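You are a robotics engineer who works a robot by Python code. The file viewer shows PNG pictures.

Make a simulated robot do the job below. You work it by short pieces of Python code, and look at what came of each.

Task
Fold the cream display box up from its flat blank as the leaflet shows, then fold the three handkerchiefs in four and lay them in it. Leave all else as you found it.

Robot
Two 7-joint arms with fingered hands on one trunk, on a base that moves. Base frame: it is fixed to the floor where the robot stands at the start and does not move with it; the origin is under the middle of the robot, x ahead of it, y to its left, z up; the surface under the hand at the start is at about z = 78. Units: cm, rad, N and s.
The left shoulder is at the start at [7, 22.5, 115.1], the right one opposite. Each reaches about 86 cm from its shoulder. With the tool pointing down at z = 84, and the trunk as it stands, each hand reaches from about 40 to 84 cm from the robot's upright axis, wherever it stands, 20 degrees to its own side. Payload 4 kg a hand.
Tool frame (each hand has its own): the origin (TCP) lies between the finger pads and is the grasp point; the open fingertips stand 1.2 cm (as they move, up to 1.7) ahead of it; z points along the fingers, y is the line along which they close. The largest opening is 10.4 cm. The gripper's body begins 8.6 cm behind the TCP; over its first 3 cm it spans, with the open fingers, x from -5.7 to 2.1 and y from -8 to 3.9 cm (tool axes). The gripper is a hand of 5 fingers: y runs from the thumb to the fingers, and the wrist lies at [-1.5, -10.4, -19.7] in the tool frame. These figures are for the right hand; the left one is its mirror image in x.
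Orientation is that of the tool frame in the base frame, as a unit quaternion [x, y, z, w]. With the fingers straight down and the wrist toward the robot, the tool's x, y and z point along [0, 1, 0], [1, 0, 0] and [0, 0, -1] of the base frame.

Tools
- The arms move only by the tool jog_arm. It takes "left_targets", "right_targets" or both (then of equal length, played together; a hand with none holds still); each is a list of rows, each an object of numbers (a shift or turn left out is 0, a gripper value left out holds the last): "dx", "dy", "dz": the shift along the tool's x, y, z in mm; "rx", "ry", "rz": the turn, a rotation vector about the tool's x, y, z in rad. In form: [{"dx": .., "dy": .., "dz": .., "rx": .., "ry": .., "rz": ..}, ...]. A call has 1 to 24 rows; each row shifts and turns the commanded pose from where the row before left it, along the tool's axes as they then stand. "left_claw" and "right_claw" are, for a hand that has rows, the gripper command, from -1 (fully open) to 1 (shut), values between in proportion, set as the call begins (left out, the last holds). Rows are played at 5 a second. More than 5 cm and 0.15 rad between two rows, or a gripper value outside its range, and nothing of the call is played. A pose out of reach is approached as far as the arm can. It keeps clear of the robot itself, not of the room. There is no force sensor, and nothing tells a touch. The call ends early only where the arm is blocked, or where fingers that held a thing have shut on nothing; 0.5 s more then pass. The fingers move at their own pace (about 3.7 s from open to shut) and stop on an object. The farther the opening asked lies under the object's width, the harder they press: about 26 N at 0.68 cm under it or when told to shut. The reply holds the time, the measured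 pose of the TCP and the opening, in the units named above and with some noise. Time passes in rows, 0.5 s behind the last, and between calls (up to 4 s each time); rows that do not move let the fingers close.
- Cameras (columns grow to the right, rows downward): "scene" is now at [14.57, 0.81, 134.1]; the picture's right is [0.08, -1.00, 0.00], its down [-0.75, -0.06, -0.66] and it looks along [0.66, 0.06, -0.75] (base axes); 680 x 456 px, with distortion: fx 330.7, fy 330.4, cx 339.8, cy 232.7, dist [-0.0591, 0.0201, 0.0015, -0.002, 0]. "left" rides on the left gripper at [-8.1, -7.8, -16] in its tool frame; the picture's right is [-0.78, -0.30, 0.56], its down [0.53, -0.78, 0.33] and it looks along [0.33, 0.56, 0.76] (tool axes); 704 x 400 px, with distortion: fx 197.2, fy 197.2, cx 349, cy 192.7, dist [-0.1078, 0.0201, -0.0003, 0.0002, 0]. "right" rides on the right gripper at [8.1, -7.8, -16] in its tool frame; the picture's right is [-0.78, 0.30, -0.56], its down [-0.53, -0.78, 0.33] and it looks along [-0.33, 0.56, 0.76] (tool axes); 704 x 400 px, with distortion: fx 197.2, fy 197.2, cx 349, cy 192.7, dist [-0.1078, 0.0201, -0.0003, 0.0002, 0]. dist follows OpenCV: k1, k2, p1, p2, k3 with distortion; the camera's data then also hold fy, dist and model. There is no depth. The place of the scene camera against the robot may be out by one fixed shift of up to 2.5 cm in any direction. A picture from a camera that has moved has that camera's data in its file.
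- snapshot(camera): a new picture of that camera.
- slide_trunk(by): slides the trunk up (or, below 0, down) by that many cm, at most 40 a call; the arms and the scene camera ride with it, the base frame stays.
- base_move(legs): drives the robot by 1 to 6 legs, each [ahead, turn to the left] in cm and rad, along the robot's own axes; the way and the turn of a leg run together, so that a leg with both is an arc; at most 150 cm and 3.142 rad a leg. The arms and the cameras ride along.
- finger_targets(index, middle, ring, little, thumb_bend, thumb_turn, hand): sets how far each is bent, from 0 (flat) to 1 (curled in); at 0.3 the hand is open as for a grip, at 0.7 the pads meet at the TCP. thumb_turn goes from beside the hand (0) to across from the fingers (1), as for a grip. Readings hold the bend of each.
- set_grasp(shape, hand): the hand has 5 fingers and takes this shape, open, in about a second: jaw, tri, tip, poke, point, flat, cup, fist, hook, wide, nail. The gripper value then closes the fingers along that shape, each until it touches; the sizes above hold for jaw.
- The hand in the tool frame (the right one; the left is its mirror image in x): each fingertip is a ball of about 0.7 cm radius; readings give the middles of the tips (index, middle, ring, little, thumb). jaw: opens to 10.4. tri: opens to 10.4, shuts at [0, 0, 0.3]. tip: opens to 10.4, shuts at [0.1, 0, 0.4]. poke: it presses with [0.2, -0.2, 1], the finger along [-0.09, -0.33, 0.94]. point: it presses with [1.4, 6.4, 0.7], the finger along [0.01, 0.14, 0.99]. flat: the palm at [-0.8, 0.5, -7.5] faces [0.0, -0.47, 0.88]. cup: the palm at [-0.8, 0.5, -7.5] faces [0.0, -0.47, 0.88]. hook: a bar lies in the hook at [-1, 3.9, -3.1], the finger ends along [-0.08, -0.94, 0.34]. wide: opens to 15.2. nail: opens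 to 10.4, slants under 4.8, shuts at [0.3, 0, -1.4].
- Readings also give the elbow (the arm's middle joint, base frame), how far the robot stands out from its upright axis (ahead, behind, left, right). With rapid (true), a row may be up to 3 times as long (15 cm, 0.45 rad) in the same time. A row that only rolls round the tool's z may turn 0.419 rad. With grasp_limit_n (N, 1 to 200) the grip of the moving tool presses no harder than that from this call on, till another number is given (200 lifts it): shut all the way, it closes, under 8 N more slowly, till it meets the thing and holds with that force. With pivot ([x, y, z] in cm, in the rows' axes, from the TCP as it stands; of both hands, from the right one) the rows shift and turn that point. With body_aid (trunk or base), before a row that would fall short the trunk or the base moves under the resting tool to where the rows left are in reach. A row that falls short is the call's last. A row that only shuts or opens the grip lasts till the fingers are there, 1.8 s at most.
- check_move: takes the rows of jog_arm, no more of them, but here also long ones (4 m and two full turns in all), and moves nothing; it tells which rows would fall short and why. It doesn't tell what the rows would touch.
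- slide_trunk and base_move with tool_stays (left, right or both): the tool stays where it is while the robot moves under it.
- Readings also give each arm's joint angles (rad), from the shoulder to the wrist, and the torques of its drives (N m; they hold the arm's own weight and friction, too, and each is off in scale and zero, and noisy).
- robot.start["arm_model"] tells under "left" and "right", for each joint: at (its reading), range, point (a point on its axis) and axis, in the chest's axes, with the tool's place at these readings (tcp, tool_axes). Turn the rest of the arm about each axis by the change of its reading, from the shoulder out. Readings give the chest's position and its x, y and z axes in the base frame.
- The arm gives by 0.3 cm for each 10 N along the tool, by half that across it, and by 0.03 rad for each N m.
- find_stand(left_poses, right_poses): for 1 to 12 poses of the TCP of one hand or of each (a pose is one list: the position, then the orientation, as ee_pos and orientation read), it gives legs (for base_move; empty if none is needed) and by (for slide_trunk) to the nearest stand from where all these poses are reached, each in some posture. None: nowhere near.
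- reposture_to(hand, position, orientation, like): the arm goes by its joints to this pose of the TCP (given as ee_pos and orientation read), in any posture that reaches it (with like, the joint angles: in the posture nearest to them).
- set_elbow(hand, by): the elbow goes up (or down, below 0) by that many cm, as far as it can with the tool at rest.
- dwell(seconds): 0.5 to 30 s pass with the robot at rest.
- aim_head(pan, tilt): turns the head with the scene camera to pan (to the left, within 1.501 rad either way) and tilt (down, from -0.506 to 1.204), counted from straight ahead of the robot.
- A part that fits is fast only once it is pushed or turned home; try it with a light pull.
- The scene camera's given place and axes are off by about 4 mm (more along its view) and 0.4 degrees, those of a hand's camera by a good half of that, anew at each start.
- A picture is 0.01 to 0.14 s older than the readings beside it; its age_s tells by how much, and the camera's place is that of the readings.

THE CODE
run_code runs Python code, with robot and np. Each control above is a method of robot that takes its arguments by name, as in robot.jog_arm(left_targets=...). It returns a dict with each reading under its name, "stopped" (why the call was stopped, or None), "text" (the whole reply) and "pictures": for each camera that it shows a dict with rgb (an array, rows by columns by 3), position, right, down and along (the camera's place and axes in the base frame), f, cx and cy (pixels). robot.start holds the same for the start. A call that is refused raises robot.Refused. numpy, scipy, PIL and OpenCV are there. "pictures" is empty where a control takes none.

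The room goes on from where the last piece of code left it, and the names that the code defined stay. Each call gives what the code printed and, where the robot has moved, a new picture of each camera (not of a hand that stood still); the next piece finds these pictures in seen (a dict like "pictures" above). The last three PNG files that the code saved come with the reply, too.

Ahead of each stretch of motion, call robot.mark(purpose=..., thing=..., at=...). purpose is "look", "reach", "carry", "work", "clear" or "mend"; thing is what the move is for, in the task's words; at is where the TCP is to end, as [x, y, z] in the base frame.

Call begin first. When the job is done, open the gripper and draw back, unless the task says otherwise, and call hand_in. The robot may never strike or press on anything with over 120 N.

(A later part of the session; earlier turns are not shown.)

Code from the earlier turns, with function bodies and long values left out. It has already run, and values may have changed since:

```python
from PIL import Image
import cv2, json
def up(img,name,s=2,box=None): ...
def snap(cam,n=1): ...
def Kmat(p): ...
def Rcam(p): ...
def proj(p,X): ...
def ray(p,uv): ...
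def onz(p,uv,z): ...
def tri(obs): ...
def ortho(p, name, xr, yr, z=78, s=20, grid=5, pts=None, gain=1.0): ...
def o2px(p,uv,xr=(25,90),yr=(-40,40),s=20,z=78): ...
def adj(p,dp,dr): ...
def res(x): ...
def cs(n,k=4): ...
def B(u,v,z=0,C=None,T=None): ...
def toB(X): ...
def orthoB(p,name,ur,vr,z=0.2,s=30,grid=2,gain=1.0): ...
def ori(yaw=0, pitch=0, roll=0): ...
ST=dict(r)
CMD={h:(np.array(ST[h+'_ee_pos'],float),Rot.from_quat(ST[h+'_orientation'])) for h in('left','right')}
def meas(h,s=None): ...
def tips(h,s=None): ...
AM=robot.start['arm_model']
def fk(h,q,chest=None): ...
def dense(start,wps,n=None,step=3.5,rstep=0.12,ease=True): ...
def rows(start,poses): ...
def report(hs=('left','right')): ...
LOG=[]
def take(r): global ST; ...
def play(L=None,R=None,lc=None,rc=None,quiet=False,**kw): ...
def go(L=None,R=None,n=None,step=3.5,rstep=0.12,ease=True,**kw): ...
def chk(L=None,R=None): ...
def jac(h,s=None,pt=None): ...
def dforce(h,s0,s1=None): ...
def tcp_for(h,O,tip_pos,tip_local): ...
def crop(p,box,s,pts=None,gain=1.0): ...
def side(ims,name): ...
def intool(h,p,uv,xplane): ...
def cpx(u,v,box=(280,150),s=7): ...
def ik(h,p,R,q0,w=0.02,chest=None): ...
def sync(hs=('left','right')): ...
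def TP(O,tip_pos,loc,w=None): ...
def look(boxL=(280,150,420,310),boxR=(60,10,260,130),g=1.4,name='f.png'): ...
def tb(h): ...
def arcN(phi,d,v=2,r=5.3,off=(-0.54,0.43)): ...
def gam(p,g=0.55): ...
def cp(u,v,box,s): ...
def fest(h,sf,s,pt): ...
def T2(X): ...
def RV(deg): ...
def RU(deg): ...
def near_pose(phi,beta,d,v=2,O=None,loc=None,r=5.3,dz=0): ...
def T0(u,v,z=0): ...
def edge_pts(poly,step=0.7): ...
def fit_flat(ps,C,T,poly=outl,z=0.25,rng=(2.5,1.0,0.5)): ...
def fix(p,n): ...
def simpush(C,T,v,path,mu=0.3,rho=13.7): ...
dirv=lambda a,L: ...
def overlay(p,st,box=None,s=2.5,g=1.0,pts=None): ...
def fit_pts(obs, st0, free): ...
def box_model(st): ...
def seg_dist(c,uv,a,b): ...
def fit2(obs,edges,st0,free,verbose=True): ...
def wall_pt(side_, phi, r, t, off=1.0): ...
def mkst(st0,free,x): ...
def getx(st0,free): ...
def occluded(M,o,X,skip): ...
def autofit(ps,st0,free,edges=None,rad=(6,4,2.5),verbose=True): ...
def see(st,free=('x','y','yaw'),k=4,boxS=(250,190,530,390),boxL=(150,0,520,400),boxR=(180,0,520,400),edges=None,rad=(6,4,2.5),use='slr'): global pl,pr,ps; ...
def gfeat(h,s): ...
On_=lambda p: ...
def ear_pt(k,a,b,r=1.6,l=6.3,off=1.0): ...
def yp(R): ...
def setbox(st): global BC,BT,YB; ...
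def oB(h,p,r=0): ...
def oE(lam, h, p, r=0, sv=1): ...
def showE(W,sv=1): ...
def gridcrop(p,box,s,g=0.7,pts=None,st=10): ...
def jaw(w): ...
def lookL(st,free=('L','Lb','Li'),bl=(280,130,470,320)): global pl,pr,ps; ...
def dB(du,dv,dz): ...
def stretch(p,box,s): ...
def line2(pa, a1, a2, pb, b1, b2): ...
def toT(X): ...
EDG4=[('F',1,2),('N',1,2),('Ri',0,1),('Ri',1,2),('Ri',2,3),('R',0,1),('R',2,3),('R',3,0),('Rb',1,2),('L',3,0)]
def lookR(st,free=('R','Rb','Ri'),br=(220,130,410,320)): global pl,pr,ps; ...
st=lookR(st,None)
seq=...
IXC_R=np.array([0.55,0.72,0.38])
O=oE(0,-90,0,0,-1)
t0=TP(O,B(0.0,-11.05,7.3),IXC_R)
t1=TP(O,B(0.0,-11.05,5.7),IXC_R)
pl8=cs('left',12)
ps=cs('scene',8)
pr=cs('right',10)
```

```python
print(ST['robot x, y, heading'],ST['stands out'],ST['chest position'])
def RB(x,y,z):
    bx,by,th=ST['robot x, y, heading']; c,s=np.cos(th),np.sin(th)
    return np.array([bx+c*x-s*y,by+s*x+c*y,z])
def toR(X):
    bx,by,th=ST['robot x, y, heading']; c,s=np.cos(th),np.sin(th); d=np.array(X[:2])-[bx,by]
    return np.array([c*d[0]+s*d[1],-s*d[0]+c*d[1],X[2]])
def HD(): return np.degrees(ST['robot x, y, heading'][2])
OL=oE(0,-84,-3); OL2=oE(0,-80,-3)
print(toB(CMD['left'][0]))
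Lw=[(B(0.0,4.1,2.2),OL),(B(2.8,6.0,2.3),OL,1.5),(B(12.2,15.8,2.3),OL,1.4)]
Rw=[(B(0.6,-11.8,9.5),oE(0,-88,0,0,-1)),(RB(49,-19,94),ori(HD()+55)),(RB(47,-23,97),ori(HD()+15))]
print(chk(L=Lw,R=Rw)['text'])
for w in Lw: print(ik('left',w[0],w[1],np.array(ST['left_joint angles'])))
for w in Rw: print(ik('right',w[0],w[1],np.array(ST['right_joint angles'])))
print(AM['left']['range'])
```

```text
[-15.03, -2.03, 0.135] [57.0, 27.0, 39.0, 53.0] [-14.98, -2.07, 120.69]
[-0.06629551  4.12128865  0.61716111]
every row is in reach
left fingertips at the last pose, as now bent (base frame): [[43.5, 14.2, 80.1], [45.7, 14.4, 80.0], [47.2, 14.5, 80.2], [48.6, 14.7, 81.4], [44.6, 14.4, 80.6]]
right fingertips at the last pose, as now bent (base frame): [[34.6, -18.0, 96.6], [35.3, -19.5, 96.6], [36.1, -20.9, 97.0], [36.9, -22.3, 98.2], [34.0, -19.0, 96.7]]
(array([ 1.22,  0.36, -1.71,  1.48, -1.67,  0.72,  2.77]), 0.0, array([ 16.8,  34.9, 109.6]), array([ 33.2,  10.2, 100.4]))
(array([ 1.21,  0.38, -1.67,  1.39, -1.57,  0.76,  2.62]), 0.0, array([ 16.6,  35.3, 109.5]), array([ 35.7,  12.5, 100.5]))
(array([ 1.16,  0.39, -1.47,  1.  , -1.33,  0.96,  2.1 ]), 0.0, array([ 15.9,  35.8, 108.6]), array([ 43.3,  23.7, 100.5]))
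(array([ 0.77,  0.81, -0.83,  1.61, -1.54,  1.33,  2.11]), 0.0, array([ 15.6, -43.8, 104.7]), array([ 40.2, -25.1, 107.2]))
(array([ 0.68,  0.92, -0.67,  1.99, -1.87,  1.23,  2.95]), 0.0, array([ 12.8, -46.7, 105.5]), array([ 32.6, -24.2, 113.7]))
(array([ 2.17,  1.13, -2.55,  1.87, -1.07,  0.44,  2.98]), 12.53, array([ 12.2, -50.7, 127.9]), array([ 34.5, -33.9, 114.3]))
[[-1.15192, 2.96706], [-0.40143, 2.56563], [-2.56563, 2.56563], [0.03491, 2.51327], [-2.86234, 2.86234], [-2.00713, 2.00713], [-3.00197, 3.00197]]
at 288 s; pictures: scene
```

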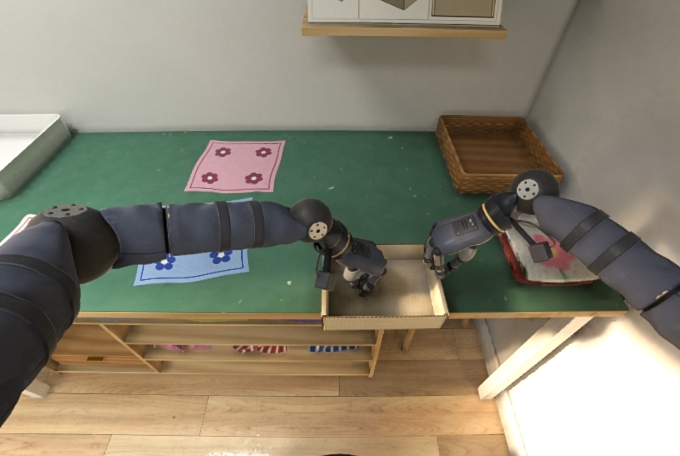

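```python
s=robot.start
print([ (k,s[k]) for k in s if 'joint angles' in k or 'ee_pos' in k or 'elbow' in k or 'orientation' in k])
for i,s in enumerate(LOG):
    if i%4: continue
    out=[i]
    for h in('left','right'):
        p,R=meas(h,s); out+= [p.round(0).tolist(),np.round(yp(R),0).tolist(),np.round(s[h+'_joint angles'],1).tolist()]
    print(*out)
print(AM['left'])
```

```text
[('left_ee_pos', [55.46, 22.98, 95.41]), ('left_orientation', [0.707, 0.707, 0.0, 0.0]), ('left_joint angles', [0.798, 0.703, -0.545, 1.997, 0.681, -1.7, 0.684]), ('left_elbow', [26.7, 43.0, 98.3]), ('right_ee_pos', [49.2, -15.21, 92.52]), ('right_orientation', [0.707, 0.707, 0.0, 0.0]), ('right_joint angles', [0.93, 0.74, -0.935, 2.208, 0.663, -1.709, 1.093]), ('right_elbow', [28.1, -43.6, 100.9])]
0 [44.0, 6.0, 79.0] [3.0, -0.0, 0.0] [0.5, 0.4, -1.0, 2.1, 0.1, -1.7, 1.1] [49.0, -15.0, 93.0] [0.0, 0.0, 0.0] [0.9, 0.7, -0.9, 2.2, 0.7, -1.7, 1.1]
4 [39.0, 21.0, 79.0] [3.0, -2.0, 0.0] [0.2, 0.9, -0.8, 2.4, 0.3, -1.5, 1.1] [66.0, -11.0, 81.0] [80.0, 1.0, -0.0] [1.1, 0.3, -0.9, 0.8, 1.5, -1.3, -1.2]
8 [37.0, 50.0, 81.0] [3.0, -3.0, 0.0] [-0.0, 2.0, -0.8, 2.0, 0.5, -0.2, 1.3] [66.0, -11.0, 79.0] [80.0, 0.0, -0.0] [1.1, 0.3, -0.9, 0.7, 1.5, -1.2, -1.2]
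12 [52.0, 7.0, 78.0] [360.0, 6.0, -0.0] [0.4, 0.4, -0.9, 1.7, -0.1, -1.2, 1.0] [67.0, -8.0, 79.0] [55.0, 1.0, -0.0] [0.9, 0.2, -0.9, 0.7, 1.3, -0.8, -0.8]
16 [54.0, 3.0, 77.0] [340.0, 6.0, 0.0] [0.5, 0.4, -1.0, 1.6, 0.1, -1.0, 0.8] [68.0, -8.0, 79.0] [54.0, 2.0, -0.0] [0.9, 0.2, -0.9, 0.7, 1.3, -0.8, -0.8]
20 [57.0, 2.0, 79.0] [344.0, 4.0, -0.0] [0.6, 0.3, -1.0, 1.5, 0.2, -1.0, 0.8] [68.0, -8.0, 79.0] [55.0, 2.0, -0.0] [0.9, 0.2, -0.9, 0.7, 1.3, -0.8, -0.8]
24 [47.0, 14.0, 85.0] [325.0, -0.0, -0.0] [0.6, 0.9, -1.1, 2.0, 0.6, -0.9, 0.5] [67.0, -6.0, 81.0] [64.0, 0.0, 0.0] [1.0, 0.2, -0.9, 0.7, 1.3, -1.0, -0.9]
28 [44.0, 15.0, 86.0] [325.0, -0.0, -0.0] [0.6, 0.9, -1.1, 2.1, 0.6, -1.0, 0.5] [60.0, -7.0, 85.0] [25.0, 10.0, -0.0] [0.6, 0.4, -0.8, 1.6, 0.4, -0.9, 0.4]
32 [40.0, 22.0, 85.0] [330.0, 0.0, 0.0] [0.6, 1.0, -1.1, 2.2, 0.7, -1.0, 0.5] [63.0, 4.0, 77.0] [8.0, 18.0, -3.0] [0.6, 0.2, -1.0, 1.4, -0.3, -1.0, 1.1]
36 [23.0, 3.0, 77.0] [296.0, -6.0, -0.0] [0.7, 0.5, -1.3, 1.9, 0.8, -1.1, 0.0] [50.0, -8.0, 77.0] [11.0, 10.0, -2.0] [0.6, 0.5, -0.9, 1.5, 0.1, -1.0, 0.9]
40 [36.0, 4.0, 78.0] [286.0, -0.0, 0.0] [0.9, 0.4, -1.2, 1.4, 1.3, -0.9, -0.6] [44.0, -10.0, 78.0] [31.0, 4.0, -2.0] [0.6, 0.7, -1.0, 1.6, 0.5, -0.9, 0.5]
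44 [36.0, 3.0, 78.0] [284.0, -6.0, 0.0] [0.9, 0.3, -1.3, 1.4, 1.3, -1.0, -0.6] [43.0, -9.0, 78.0] [31.0, 4.0, -2.0] [0.6, 0.7, -1.0, 1.7, 0.5, -0.9, 0.5]
48 [32.0, 4.0, 78.0] [277.0, -6.0, 16.0] [0.9, 0.5, -1.4, 1.7, 0.9, -0.9, -0.5] [38.0, -10.0, 81.0] [31.0, 4.0, -2.0] [0.5, 0.8, -1.0, 1.9, 0.4, -1.0, 0.6]
52 [32.0, 4.0, 78.0] [277.0, -5.0, 16.0] [0.9, 0.5, -1.4, 1.7, 0.9, -0.9, -0.5] [42.0, -10.0, 80.0] [31.0, 4.0, -2.0] [0.6, 0.7, -1.0, 1.8, 0.5, -0.9, 0.6]
56 [32.0, 4.0, 78.0] [277.0, -5.0, 16.0] [0.9, 0.5, -1.4, 1.7, 0.9, -0.9, -0.5] [24.0, -13.0, 84.0] [16.0, 18.0, 0.0] [0.0, 0.9, -0.9, 2.5, -0.4, -1.2, 1.2]
60 [35.0, 3.0, 80.0] [280.0, -7.0, 5.0] [1.0, 0.4, -1.3, 1.5, 1.2, -1.0, -0.6] [28.0, -12.0, 77.0] [10.0, 30.0, -0.0] [-0.1, 0.8, -1.0, 2.1, -0.8, -1.0, 1.5]
64 [37.0, 4.0, 78.0] [283.0, -6.0, 4.0] [1.0, 0.3, -1.3, 1.4, 1.2, -1.0, -0.6] [28.0, -8.0, 81.0] [13.0, 10.0, -0.0] [0.2, 0.6, -0.9, 2.2, -0.2, -1.3, 1.0]
68 [37.0, 4.0, 78.0] [283.0, -6.0, 4.0] [1.0, 0.3, -1.3, 1.4, 1.2, -1.0, -0.6] [32.0, -19.0, 81.0] [34.0, 15.0, -0.0] [0.2, 1.2, -0.8, 2.1, 0.2, -0.5, 0.8]
72 [37.0, 4.0, 78.0] [283.0, -6.0, 4.0] [1.0, 0.3, -1.3, 1.4, 1.2, -1.0, -0.6] [47.0, -6.0, 83.0] [34.0, 15.0, -0.0] [0.6, 0.6, -0.9, 1.7, 0.5, -0.7, 0.5]
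76 [34.0, 1.0, 83.0] [350.0, 15.0, 0.0] [0.5, 0.3, -1.1, 1.9, -0.1, -1.2, 0.9] [36.0, -8.0, 78.0] [84.0, -6.0, -4.0] [0.8, 0.7, -1.2, 1.7, 1.2, -0.9, -0.6]
80 [40.0, 7.0, 89.0] [356.0, 20.0, -0.0] [0.6, 0.3, -0.9, 1.9, -0.0, -1.2, 0.9] [36.0, -8.0, 78.0] [84.0, -6.0, -4.0] [0.8, 0.7, -1.2, 1.7, 1.2, -0.9, -0.6]
84 [33.0, 8.0, 84.0] [280.0, 38.0, -0.0] [0.7, 0.7, -1.1, 1.4, -0.8, 0.8, 1.5] [36.0, -8.0, 78.0] [84.0, -6.0, -4.0] [0.8, 0.7, -1.2, 1.7, 1.2, -0.9, -0.6]
88 [33.0, 5.0, 83.0] [278.0, 40.0, -0.0] [0.7, 0.6, -1.1, 1.4, -0.8, 0.9, 1.5] [36.0, -8.0, 78.0] [84.0, -6.0, -4.0] [0.8, 0.7, -1.2, 1.7, 1.2, -0.9, -0.6]
92 [33.0, 8.0, 83.0] [278.0, 46.0, -0.0] [0.6, 0.6, -1.0, 1.3, -0.7, 1.0, 1.4] [36.0, -8.0, 78.0] [84.0, -6.0, -4.0] [0.8, 0.7, -1.2, 1.7, 1.2, -0.9, -0.6]
96 [32.0, 8.0, 81.0] [278.0, 30.0, 0.0] [0.7, 0.7, -1.2, 1.4, -0.9, 0.8, 1.6] [36.0, -8.0, 78.0] [84.0, -6.0, -4.0] [0.8, 0.7, -1.2, 1.7, 1.2, -0.9, -0.6]
100 [32.0, 10.0, 79.0] [278.0, 5.0, 0.0] [1.0, 0.7, -1.5, 1.6, -1.4, 0.8, 2.2] [36.0, -8.0, 78.0] [84.0, -6.0, -4.0] [0.8, 0.7, -1.2, 1.7, 1.2, -0.9, -0.6]
104 [32.0, 13.0, 85.0] [278.0, 45.0, 0.0] [0.6, 0.7, -1.0, 1.4, -0.7, 1.0, 1.4] [36.0, -8.0, 78.0] [84.0, -6.0, -4.0] [0.8, 0.7, -1.2, 1.7, 1.2, -0.9, -0.6]
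108 [33.0, 7.0, 83.0] [278.0, 2.0, 0.0] [1.2, 0.6, -1.6, 1.6, -1.4, 0.8, 2.4] [36.0, -8.0, 78.0] [84.0, -6.0, -4.0] [0.8, 0.7, -1.2, 1.7, 1.2, -0.9, -0.6]
112 [33.0, 7.0, 80.0] [278.0, -2.0, 0.0] [1.2, 0.5, -1.6, 1.5, -1.5, 0.8, 2.4] [36.0, -8.0, 78.0] [84.0, -6.0, -4.0] [0.8, 0.7, -1.2, 1.7, 1.2, -0.9, -0.6]
116 [33.0, 8.0, 86.0] [278.0, -0.0, 0.0] [1.3, 0.6, -1.6, 1.6, -1.5, 0.8, 2.4] [36.0, -8.0, 78.0] [84.0, -6.0, -4.0] [0.8, 0.7, -1.2, 1.7, 1.2, -0.9, -0.6]
120 [34.0, 1.0, 79.0] [284.0, -3.0, 0.0] [1.2, 0.4, -1.7, 1.5, -1.6, 0.7, 2.7] [31.0, -26.0, 78.0] [344.0, 41.0, 20.0] [-0.6, 0.1, 0.2, 2.0, 0.5, -0.0, -0.1]
124 [35.0, 1.0, 79.0] [284.0, -3.0, 0.0] [1.2, 0.4, -1.7, 1.4, -1.6, 0.7, 2.7] [37.0, -13.0, 81.0] [100.0, -2.0, 0.0] [0.7, 0.7, -0.9, 1.5, -1.6, 1.3, 2.0]
128 [34.0, 0.0, 79.0] [284.0, -3.0, 0.0] [1.2, 0.3, -1.7, 1.4, -1.7, 0.7, 2.7] [37.0, -14.0, 86.0] [100.0, -3.0, 0.0] [0.8, 0.8, -0.9, 1.6, -1.6, 1.3, 2.1]
{'at': [0.79674, 0.70302, -0.54402, 1.99701, 0.68103, -1.6996, 0.68434], 'range': [[-1.15192, 2.96706], [-0.40143, 2.56563], [-2.56563, 2.56563], [0.03491, 2.51327], [-2.86234, 2.86234], [-2.00713, 2.00713], [-3.00197, 3.00197]], 'point': [[6.98, 15.5, 0.01], [6.98, 22.5, 0.01], [12.38, 28.9, -5.27], [26.66, 43.04, -16.83], [33.67, 37.68, -11.88], [44.99, 24.46, 0.02], [48.3, 24.47, -4.37]], 'axis': [[0.0, -1.0, 0.0], [0.6989, 0.0, 0.7153], [-0.5456, -0.6466, 0.5331], [0.034, -0.6527, -0.7568], [-0.5368, 0.6268, -0.5647], [-0.5044, -0.775, -0.3808], [-0.6017, -0.0008, 0.7987]], 'slides': [False, False, False, False, False, False, False], 'tcp': [55.43, 22.98, -19.71], 'tool_axes': [[-0.0006, 1.0, 0.0005], [1.0, 0.0006, -0.0001], [-0.0001, 0.0005, -1.0]]}
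at 288 s; pictures: none, as the robot has not moved
```

```python
OL=oE(0,-84,-3)
Lw=[(B(-0.05,4.1,2.2),OL),(B(2.8,6.0,2.3),OL,1.6),(B(12.2,15.8,2.3),OL,1.5)]
Rw=[(B(0.6,-11.8,9.5),oE(0,-90,2,0,-1)),(B(5,-9,15),oE(0,-86,12,0,-1))]
robot.mark(purpose='carry',thing='box: pull it fully onto the table',at=Lw[-1][0].tolist())
Ls=dense(CMD['left'],Lw,13); Rs=dense(CMD['right'],Rw,6)
play(L=Ls,R=Rs)
print(ST['stands out']); print(tb('left'))
ps=cs('scene',6)
Image.fromarray(ps['rgb']).crop((200,130,560,370)).resize((1440,960),Image.LANCZOS).save('e.png')
```

```text
left pos [44.43 14.19 80.25] err [ 0.06 -0.02 -0.05] rot err [ 0.004  0.002 -0.002] w 0.0 jaw bend [0.72, 0.69, 0.71, 0.71, 0.73, 1.0]
   q [1.185, 0.403, -1.51, 1.014, -1.309, 0.944, 2.101] tq [17.91, 0.9, 6.47, 2.17, 0.57, -0.36, 0.17] elbow [16.31, 36.1, 109.1]
right pos [ 41.37 -11.46  93.01] err [ 0.09 -0.04  0.01] rot err [ 0.001 -0.     0.006] w 0.0 jaw bend [0.7, 0.71, 0.71, 0.71, 0.7, 1.0]
   q [0.848, 0.73, -0.747, 1.473, -1.377, 1.344, 2.065] tq [17.8, 6.49, 6.45, 2.97, 0.67, -0.27, -0.16] elbow [18.1, -41.5, 104.9]
[67.0, 27.0, 40.0, 52.0]
[[11.61 16.03  2.01]
 [13.59 15.27  1.76]
 [15.17 15.68  2.04]
 [16.52 15.54  3.41]
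 [12.52 15.38  2.29]]
at 292 s; pictures: scene, right, left, e.png
```

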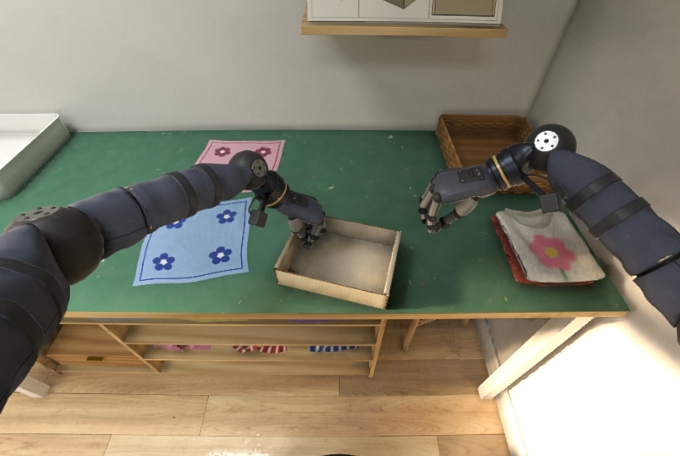

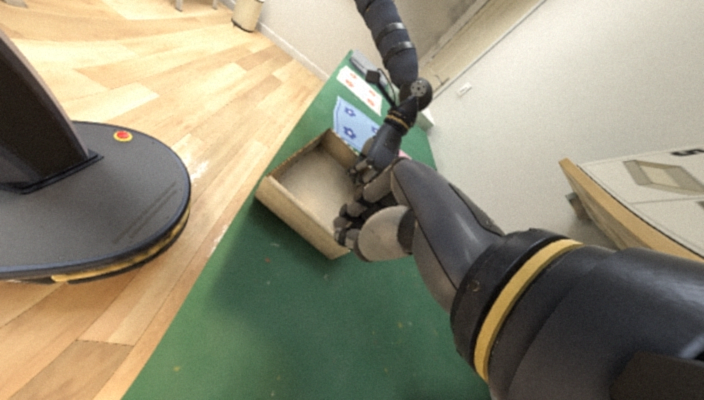

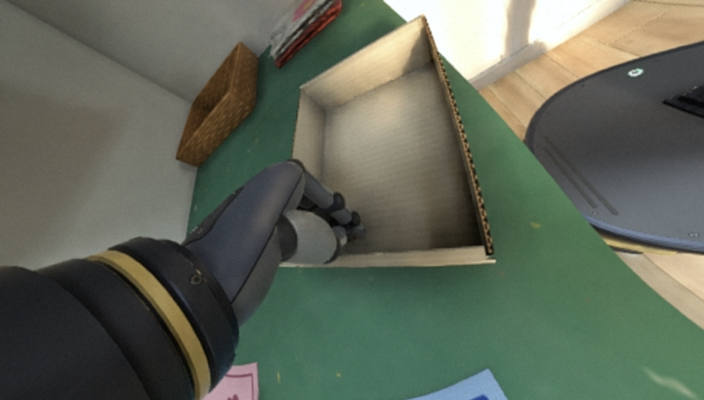

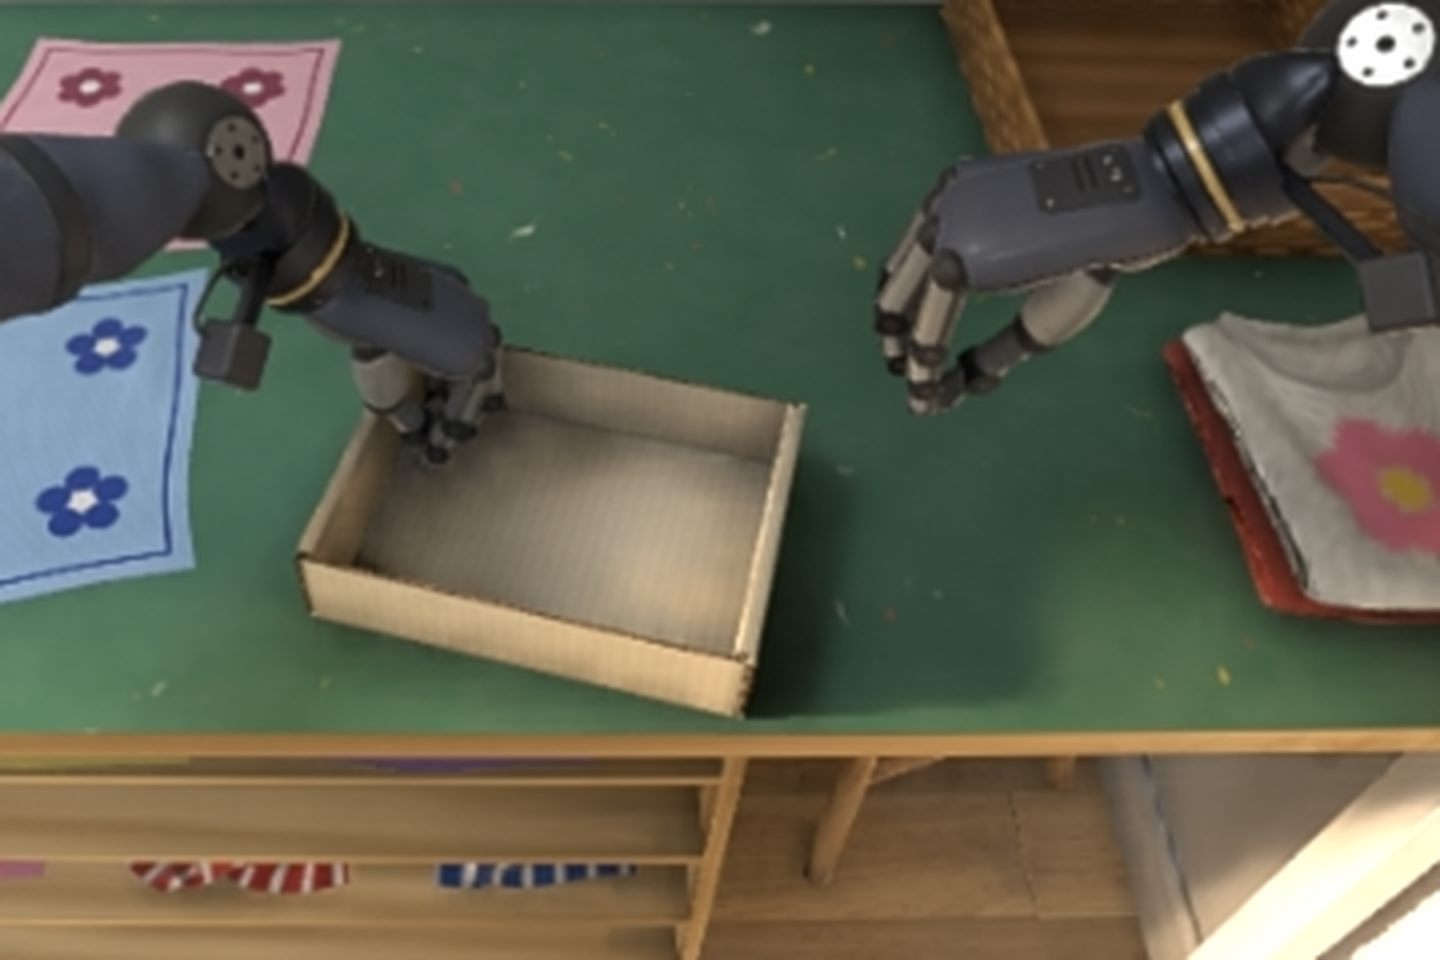

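```python
ps=cs('scene',8);pl=cs('left',10);pr=cs('right',10)
c=[onz(ps,(200+x/4-.375,130+y/4-.375),z)[0] for x,y,z in[(311,615,78),(742,715,78),(805,405,83.5),(298,555,83.5),(752,660,83.5)]]
print(np.round(c,2),[toT(x) for x in c])
d=c[0]-c[1]; th=np.arctan2(d[1],d[0])-np.pi/2; print(np.degrees(th))
st['T']=th; st['C']=((c[0]+c[1])/2)[:2]+8.6*np.array([np.cos(th),np.sin(th)])
st=autofit([ps,pl,pr],st,['x','y','yaw','F','N'],EDG4,(5,3,2)); print(st)
side([overlay(ps,st,(265,205,415,320),5,0.8),overlay(pl,st,(270,0,520,280),3,0.7)],'c.png')
side([gridcrop(pl,(290,10,450,130),7,0.9),gridcrop(pr,(250,120,380,230),6,0.6)],'d.png')
```

```text
[[33.93 18.31 78.  ]
 [31.31 -4.85 78.  ]
 [47.9  -6.85 83.5 ]
 [33.99 18.21 83.5 ]
 [31.24 -4.74 83.5 ]] [array([-29.4,  20.4]), array([-35.3,  -2.1]), array([-19.2,  -6.4]), array([-29.4,  20.3]), array([-35.3,  -2. ])]
-6.444740886796706
{'x': 40.84, 'y': 5.73, 'yaw': -6.21, 'F': 91.84, 'N': 92.26} med 0.49 {'F': 30, 'N': 44, 'Ri': 4, 'R': 23, 'Rb': 35}
{'C': array([40.83804819,  5.73062471]), 'T': np.float64(-0.10845547251595523), 'F': np.float64(91.84358894195151), 'N': np.float64(92.26265021024453), 'eNR': 90, 'eFR': 90, 'eNL': 90, 'eFL': 90, 'L': 88, 'Lb': 85, 'Li': 90, 'R': 90, 'Rb': 85, 'Ri': 95}
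at 292 s; pictures: c.png, d.png
```

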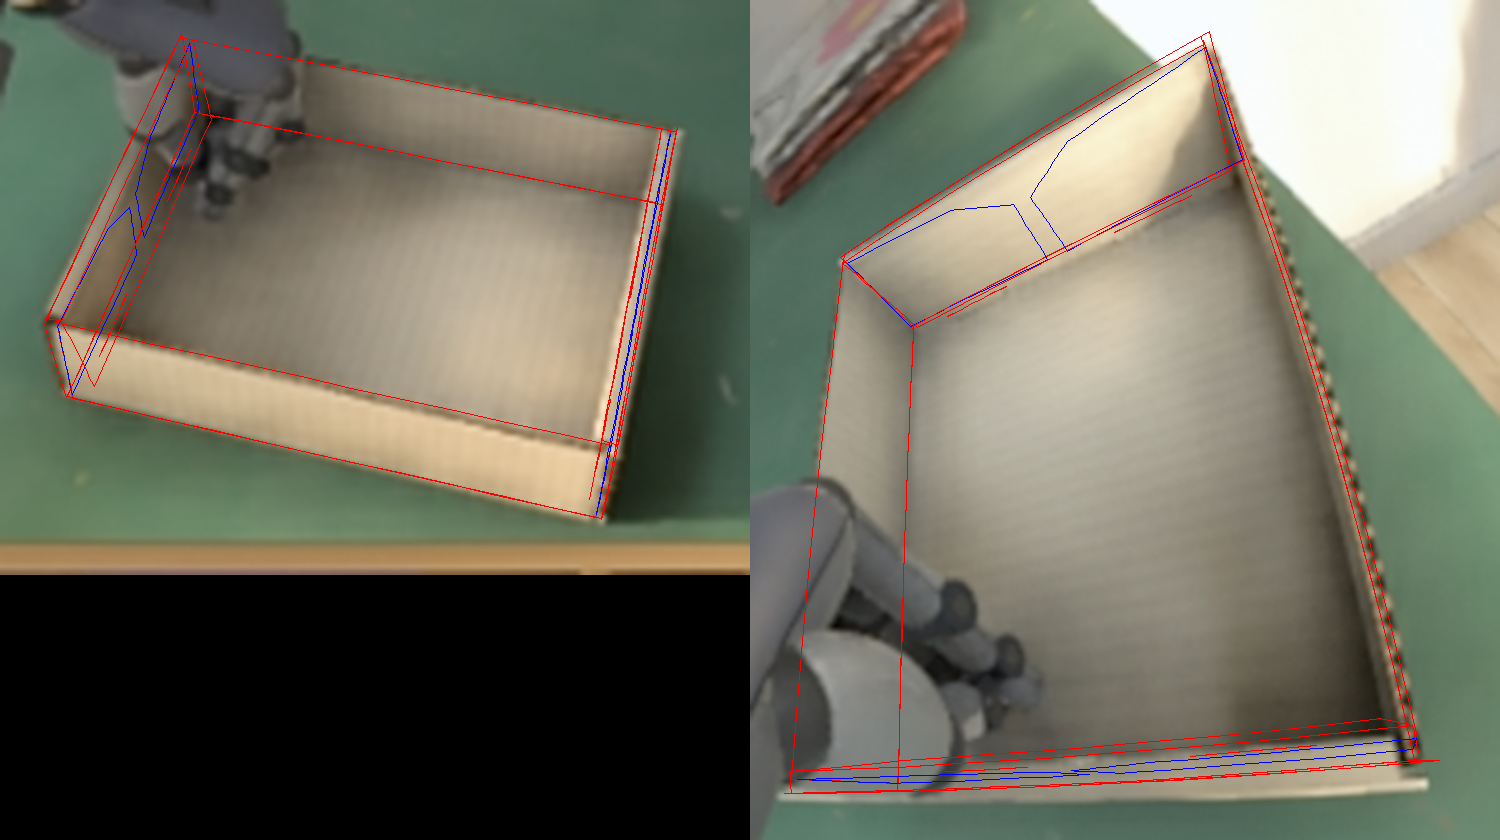

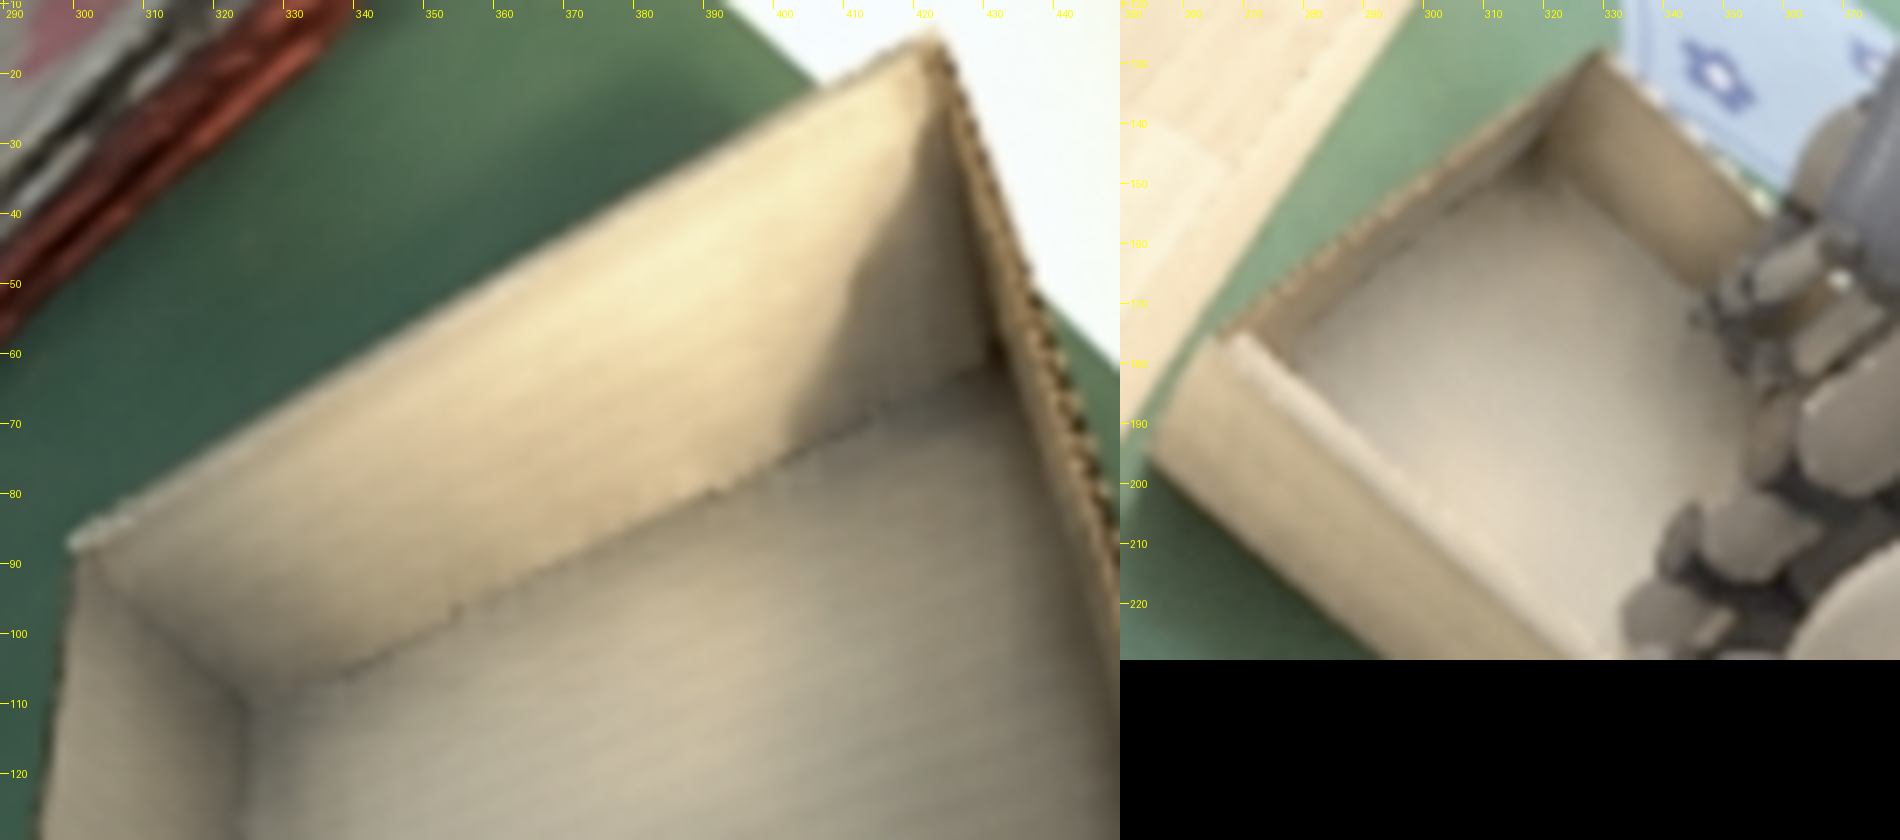

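```python
p0,O=CMD['left']; eu=T0(1,0)-T0(0,0); ev=T0(0,1)-T0(0,0); ez=np.array([0,0,1.])
p1=p0+2.8*eu+1.9*ev
robot.mark(purpose='carry',thing='box: away from the table edge',at=p1.tolist())
go(L=[(p1,O)],n=3,quiet=True)
p2=p1-0.5*eu-0.8*ev+5*ez; p3=p1-2.5*eu-0.5*ev+13*ez
robot.mark(purpose='clear',thing='box',at=p3.tolist())
go(L=[(p2,O,1.4),(p3,ori(HD()-72,10))],n=6)
ps=cs('scene',6)
ortho(ps,'o.png',(20,95),(-15,100),78,12)
print(ST['stands out'])
rows_=[]
for s in LOG:
    for h in('left','right'):
        if s.get(h+'_shape')=='jaw':
            f=np.array(s[h+'_fingertips']); rows_.append((s[h+'_width'],h[0],f[[0,1,2,4]][:,1:].ravel().round(2).tolist()))
seenw=set()
for r in sorted(rows_):
    k=(round(r[0]*2),r[1])
    if k not in seenw: seenw.add(k); print(r)
```

```text
left pos [44.5  15.59 93.19] err [ 0.03 -0.05 -0.11] rot err [ 0.001  0.005 -0.002] w 0.0 jaw bend [0.71, 0.7, 0.71, 0.71, 0.74, 1.0]
   q [1.276, 0.66, -1.398, 1.363, -1.246, 0.859, 2.353] tq [16.76, 0.81, 8.42, 1.6, 0.69, -0.51, 0.08] elbow [12.6, 43.2, 113.1]
[67.0, 27.0, 48.0, 52.0]
(0.0, 'l', [-0.45, 0.12, 0.2, 0.19, 0.39, 0.11, 0.21, -0.04])
(0.0, 'r', [0.18, 0.43, 0.14, 0.39, 0.37, -0.02, -0.7, 0.27])
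(1.24, 'l', [0.87, 0.23, 1.01, 0.19, 1.08, -0.12, -0.89, 0.07])
(1.27, 'l', [0.87, 0.23, 1.01, 0.19, 0.98, -0.05, -0.89, 0.07])
(1.38, 'r', [1.07, 0.17, 1.21, 0.19, 1.14, -0.06, -0.62, -0.03])
(1.81, 'l', [1.36, 0.32, 1.47, 0.44, 1.26, -0.07, -1.47, 0.17])
(2.43, 'r', [1.74, 0.33, 1.91, 0.38, 1.73, -0.04, -1.57, 0.19])
(2.67, 'l', [1.83, 0.28, 1.93, 0.31, 1.75, 0.06, -2.16, 0.32])
(2.75, 'l', [1.61, 0.3, 1.85, 0.4, 1.53, -0.05, -2.11, 0.2])
(3.21, 'r', [2.22, 0.33, 2.37, 0.38, 2.01, -0.01, -2.02, 0.21])
(4.05, 'r', [2.78, 0.41, 2.77, 0.4, 2.77, -0.02, -2.89, 0.28])
(4.46, 'l', [3.04, 0.41, 3.02, 0.41, 3.15, 0.15, -2.96, 0.3])
(4.62, 'r', [3.0, 0.43, 3.03, 0.43, 2.99, -0.02, -3.12, 0.27])
(7.94, 'l', [4.82, 0.37, 4.76, 0.42, 4.78, -0.02, -4.79, 0.32])
(9.45, 'r', [5.65, 0.44, 5.28, 0.41, 4.89, 0.25, -5.78, 0.18])
(9.56, 'l', [5.79, 0.28, 5.87, 0.36, 5.99, 0.08, -5.58, 0.26])
(9.77, 'l', [5.49, 0.43, 5.18, 0.36, 5.11, 0.22, -5.9, 0.14])
(9.83, 'r', [5.83, 0.35, 6.05, 0.38, 5.83, 0.04, -5.86, 0.12])
(10.29, 'r', [5.83, 0.35, 5.93, 0.33, 5.83, 0.04, -5.88, 0.2])
(10.37, 'l', [5.79, 0.28, 5.87, 0.36, 5.99, 0.08, -5.97, 0.21])
at 295 s; pictures: scene, left, o.png
```

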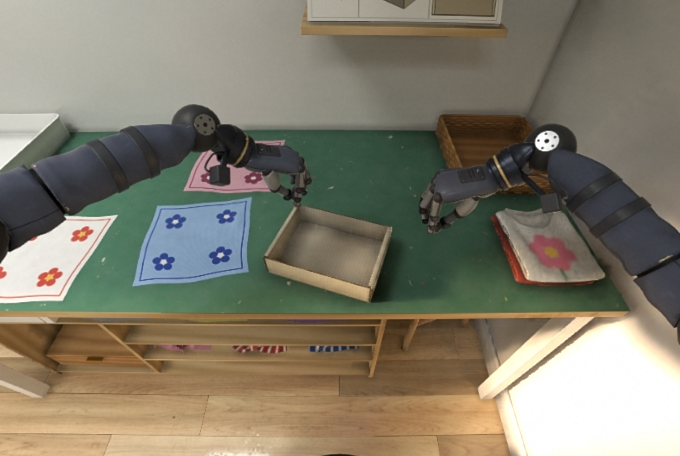

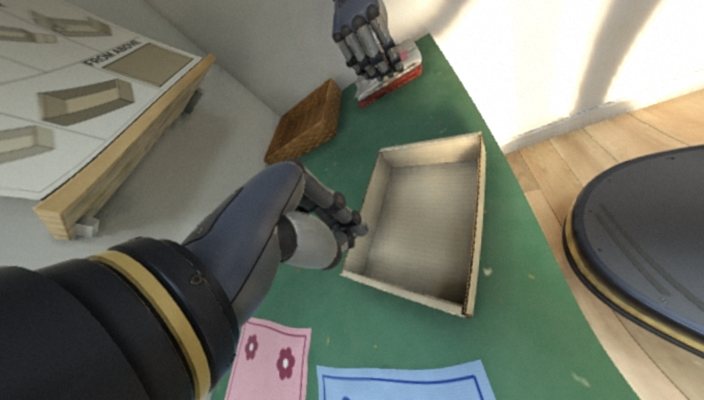

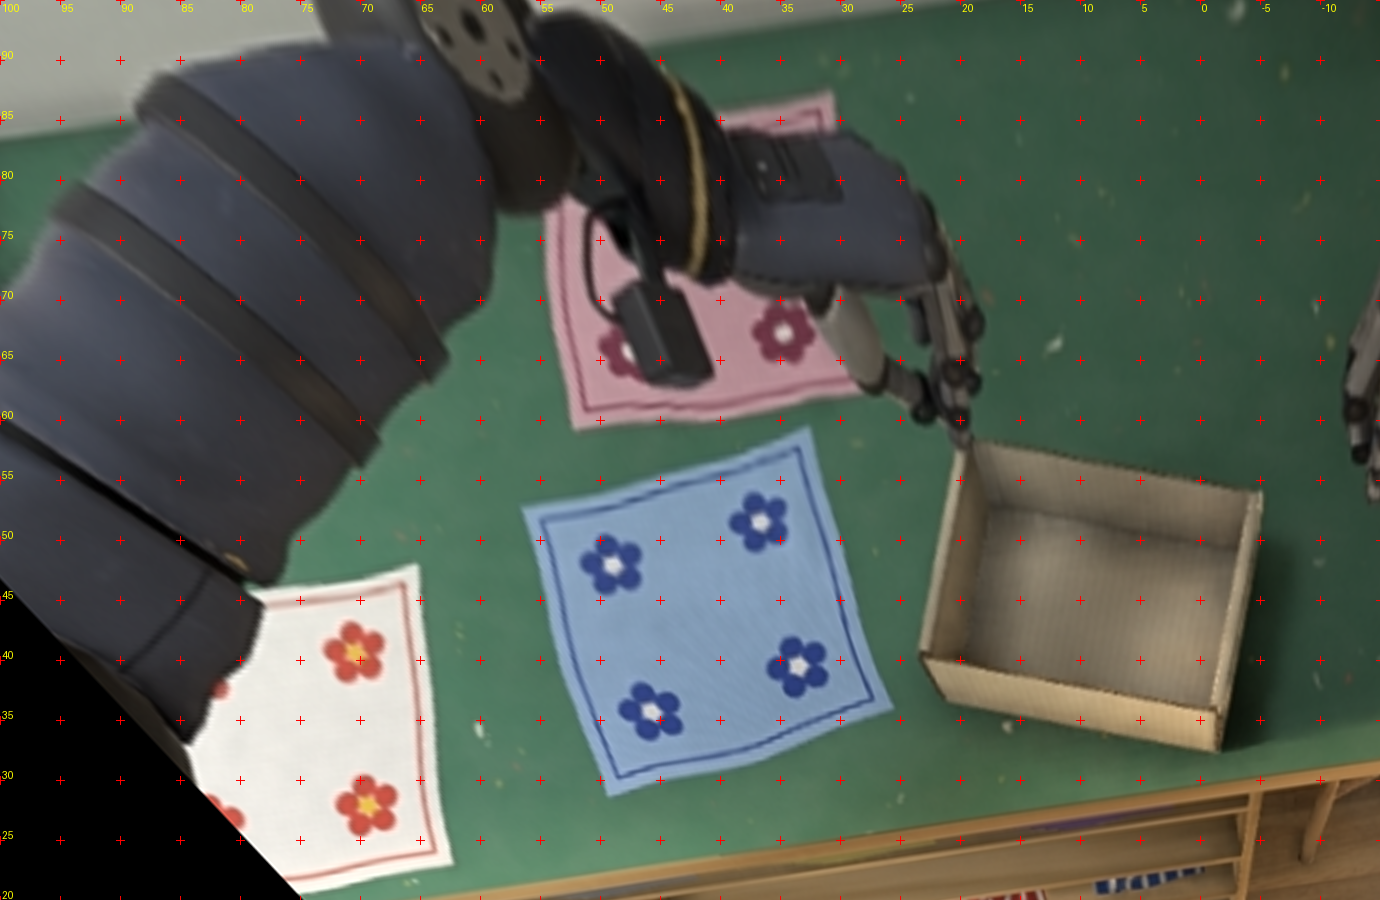

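```python
bx,by,th=ST['robot x, y, heading']; tgt=np.array([-8.8,30.5]); d=tgt-[bx,by]; a=np.arctan2(d[1],d[0])
legs=[[0,float(a-th)],[float(np.linalg.norm(d)),0],[0,float(np.radians(12)-a)]]
print(legs)
robot.mark(purpose='reach',thing='blue handkerchief',at=[44.0,41.2,92.0])
r=take(robot.base_move(legs=legs)); sync(); print(r['text'][:300]); print(ST['robot x, y, heading'],ST['stands out']); report()
ps=cs('scene',6)
ortho(ps,'o.png',(15,95),(-15,100),78,12)
```

```text
[[0, 1.2468686168929037], [33.11931913551364, 0], [0, -1.1724291066535841]]
time: 303.2
left_ee_pos: [48.29, 52.52, 93.23]
left_orientation: [0.963, 0.255, 0.02, 0.084]
left_width: 0.03
left_shape: jaw
left_bend: [0.71, 0.7, 0.71, 0.71, 0.66, 1.0]
left_fingertips: [[-0.71, 0.13, 0.31], [1.19, 0.44, 0.48], [2.89, 0.4, 0.19], [4.22, 0.59, -1.2], [0.37, -0.34, -0.15]]
left_joi
[-9.64, 30.9, 0.209] [67.0, 27.0, 48.0, 52.0]
left pos [48.29 52.52 93.23] err [0. 0. 0.] rot err [0. 0. 0.] w 0.03 jaw bend [0.71, 0.7, 0.71, 0.71, 0.66, 1.0]
   q [1.278, 0.66, -1.398, 1.361, -1.244, 0.862, 2.351] tq [16.36, 1.68, 8.14, 2.09, 0.64, -0.65, 0.1] elbow [14.6, 77.8, 113.1]
right pos [47.06 25.21 92.97] err [0. 0. 0.] rot err [0. 0. 0.] w 0.0 jaw bend [0.7, 0.71, 0.71, 0.71, 0.7, 1.0]
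   q [0.846, 0.731, -0.747, 1.475, -1.375, 1.342, 2.063] tq [19.03, 5.67, 6.17, 2.65, 0.73, -0.14, -0.24] elbow [25.9, -6.4, 104.9]
at 303 s; pictures: scene, right, left, o.png
```

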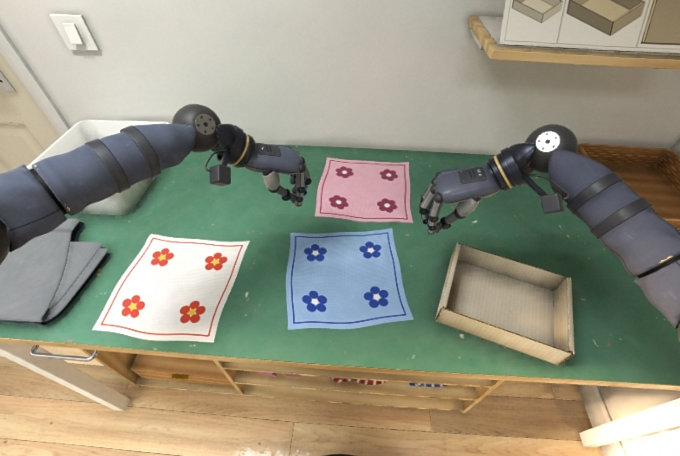

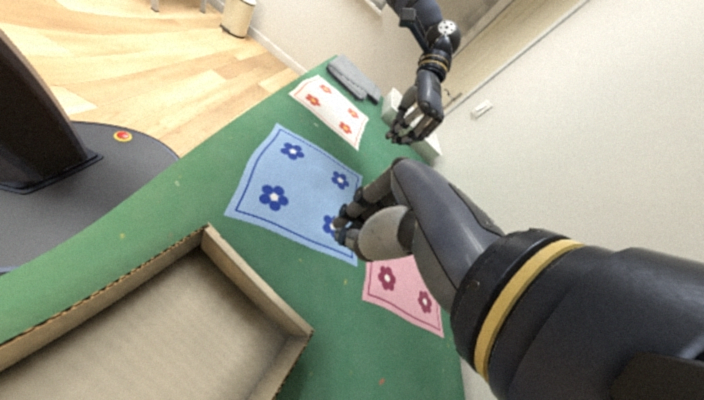

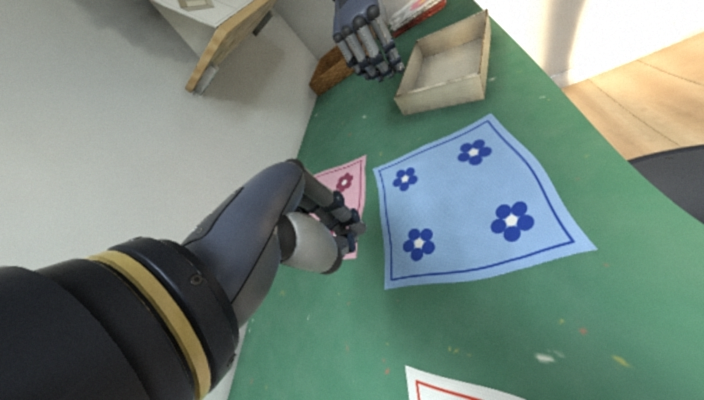

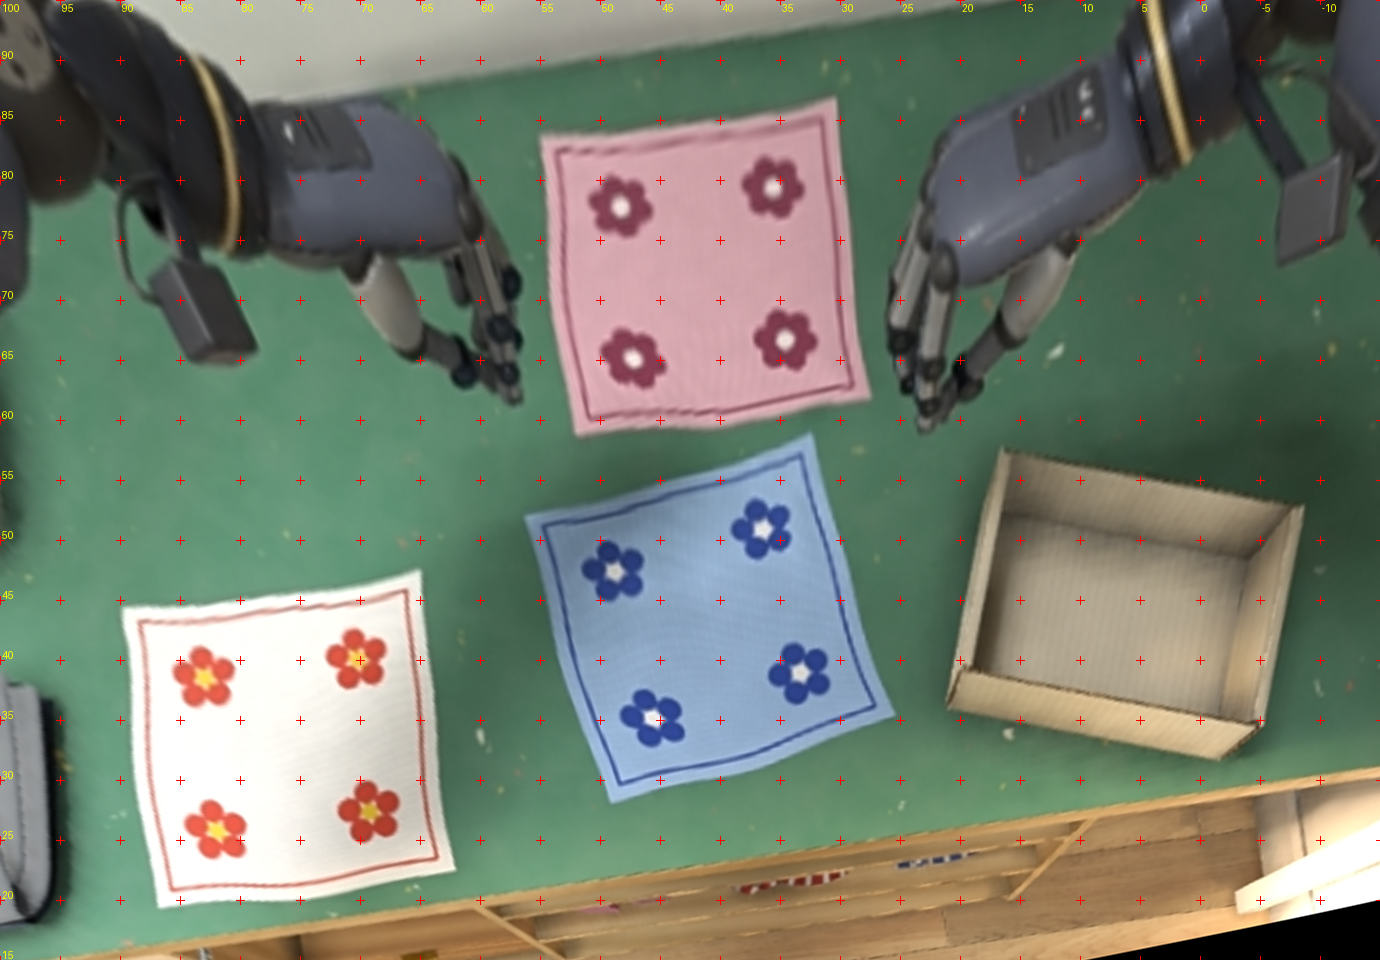

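```python
pl=cs('left',12); ps=cs('scene',12)
ortho(pl,'a.png',(24,62),(22,60),78.15,30)
def outline(p,xr,yr,test,z=78.15,s=20):
    raw=ortho(p,None,xr,yr,z,s,0).astype(float)
    m=test(raw).astype(np.uint8); m=cv2.morphologyEx(m,cv2.MORPH_OPEN,np.ones((5,5),np.uint8))
    cn,_=cv2.findContours(m,cv2.RETR_EXTERNAL,cv2.CHAIN_APPROX_NONE); c=max(cn,key=cv2.contourArea)[:,0,:].astype(float)
    return np.c_[xr[1]-(c[:,1]+.5)/s,yr[1]-(c[:,0]+.5)/s]
def quad(P):
    (cx,cy),(w,h),a=cv2.minAreaRect(P.astype(np.float32)); a=(a+45)%90-45; t=np.radians(a)
    e1=np.array([np.cos(t),np.sin(t)]);e2=np.array([-e1[1],e1[0]]); c=np.array([cx,cy])
    C=[P[np.argmax((P-c)@(s1*e1+s2*e2))] for s1,s2 in[(1,1),(1,-1),(-1,-1),(-1,1)]]  # FL,FR,NR,NL
    return np.array(C),cv2.contourArea(P.astype(np.float32))
isblue=lambda r:(r[...,2]-r[...,1]>5)&(r[...,2]>r[...,0]+15)|((r[...,2]>150)&(r[...,2]>=r[...,0]-5)&(r[...,2]>=r[...,1]-8))
ispink=lambda r:(r[...,0]-r[...,1]>0)&(r[...,0]>110)&(r[...,2]>r[...,1]-6)
iswhite=lambda r:(r[...,0]>165)&(r[...,2]>150)|((r[...,0]>r[...,1]+50))
Q={}
for n,xr,yr,t in[('blue',(26,60),(23,59),isblue),('pink',(57,89),(25,57),ispink),('white',(18,50),(60,93),iswhite)]:
    P=outline(ps,xr,yr,t); C,A=quad(P); Q[n]=(C,P); print(n,C.round(2).tolist(),round(A),np.linalg.norm(C-np.roll(C,1,0),axis=1).round(2))
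P=outline(pl,(26,60),(23,59),isblue); print(quad(P)[0].round(2).tolist())
C,P=Q['blue']; mL=(C[0]+C[3])/2; mR=(C[1]+C[2])/2; d=mL-mR; yaw=np.degrees(np.arctan2(d[1],d[0]))-90; cen=C.mean(0); print(mL,mR,yaw,cen,P.mean(0))
qs=np.array([0.6,0.5,-0.9,1.8,0.3,-1.3,0.9])
e1=np.array([np.cos(np.radians(yaw)),np.sin(np.radians(yaw)),0]); e2=np.array([-e1[1],e1[0],0]); c3=np.r_[cen,0]
for h,sg in(('left',1),('right',-1)):
    for z,dx,pit in[(79.2,0,0),(90,0,0),(90,10,15),(81,-1,35)]:
        print(h,z,ik(h,c3+sg*10.3*e2+dx*e1+[0,0,z],ori(yaw-sg*6,pit),qs))
```

```text
blue [[51.72, 56.02], [58.62, 32.42], [35.38, 25.52], [28.08, 49.12]] 605 [24.64 24.59 24.25 24.7 ]
pink [[83.22, 54.58], [86.28, 30.52], [61.82, 27.68], [58.78, 51.78]] 608 [24.61 24.24 24.62 24.29]
white [[44.18, 89.62], [47.32, 65.03], [22.48, 61.98], [19.32, 86.68]] 622 [25.02 24.8  25.04 24.9 ]
[[51.98, 56.52], [58.82, 32.62], [35.58, 26.02], [28.12, 49.48]]
[39.9   52.575] [47.    28.975] 16.74378039254296 [43.45  40.775] [43.21594049 40.97869288]
left 79.2 (array([ 0.55,  0.46, -0.96,  1.79,  0.19, -1.35,  0.96]), 0.0, array([ 6.6, 70.4, 95.5]), array([29.9, 50.2, 98.9]))
left 90 (array([ 0.71,  0.46, -0.89,  1.96,  0.34, -1.62,  0.93]), 0.0, array([10.2, 71.4, 98.5]), array([ 29.9,  50.2, 109.7]))
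left 90 (array([ 0.74,  0.44, -0.89,  1.73,  0.14, -1.27,  0.91]), 0.0, array([11.2, 70.8, 98.8]), array([ 34.9,  52.2, 106.4]))
left 81 (array([ 0.3 ,  0.54, -1.08,  1.9 , -0.7 , -1.09,  1.41]), 0.0, array([-1. , 71.2, 93.1]), array([19.7, 48.1, 91.2]))
right 79.2 (array([ 0.59,  0.54, -0.95,  1.74,  0.35, -1.19,  0.77]), 0.0, array([22.1, -1.5, 97.1]), array([37.4, 25.5, 98.9]))
right 90 (array([ 0.73,  0.55, -0.86,  1.92,  0.5 , -1.45,  0.75]), 0.0, array([ 25.2,  -1.4, 100.1]), array([ 37.4,  25.5, 109.7]))
right 90 (array([ 0.77,  0.48, -0.89,  1.66,  0.31, -1.09,  0.73]), 0.0, array([ 26.2,   0.9, 100.1]), array([ 42.6,  26.5, 106.4]))
right 81 (array([ 0.2 ,  0.6 , -0.86,  1.89, -0.57, -0.74,  1.23]), 0.0, array([12.4, -5.4, 93.4]), array([27.7, 21.6, 91.2]))
at 303 s; pictures: a.png
```

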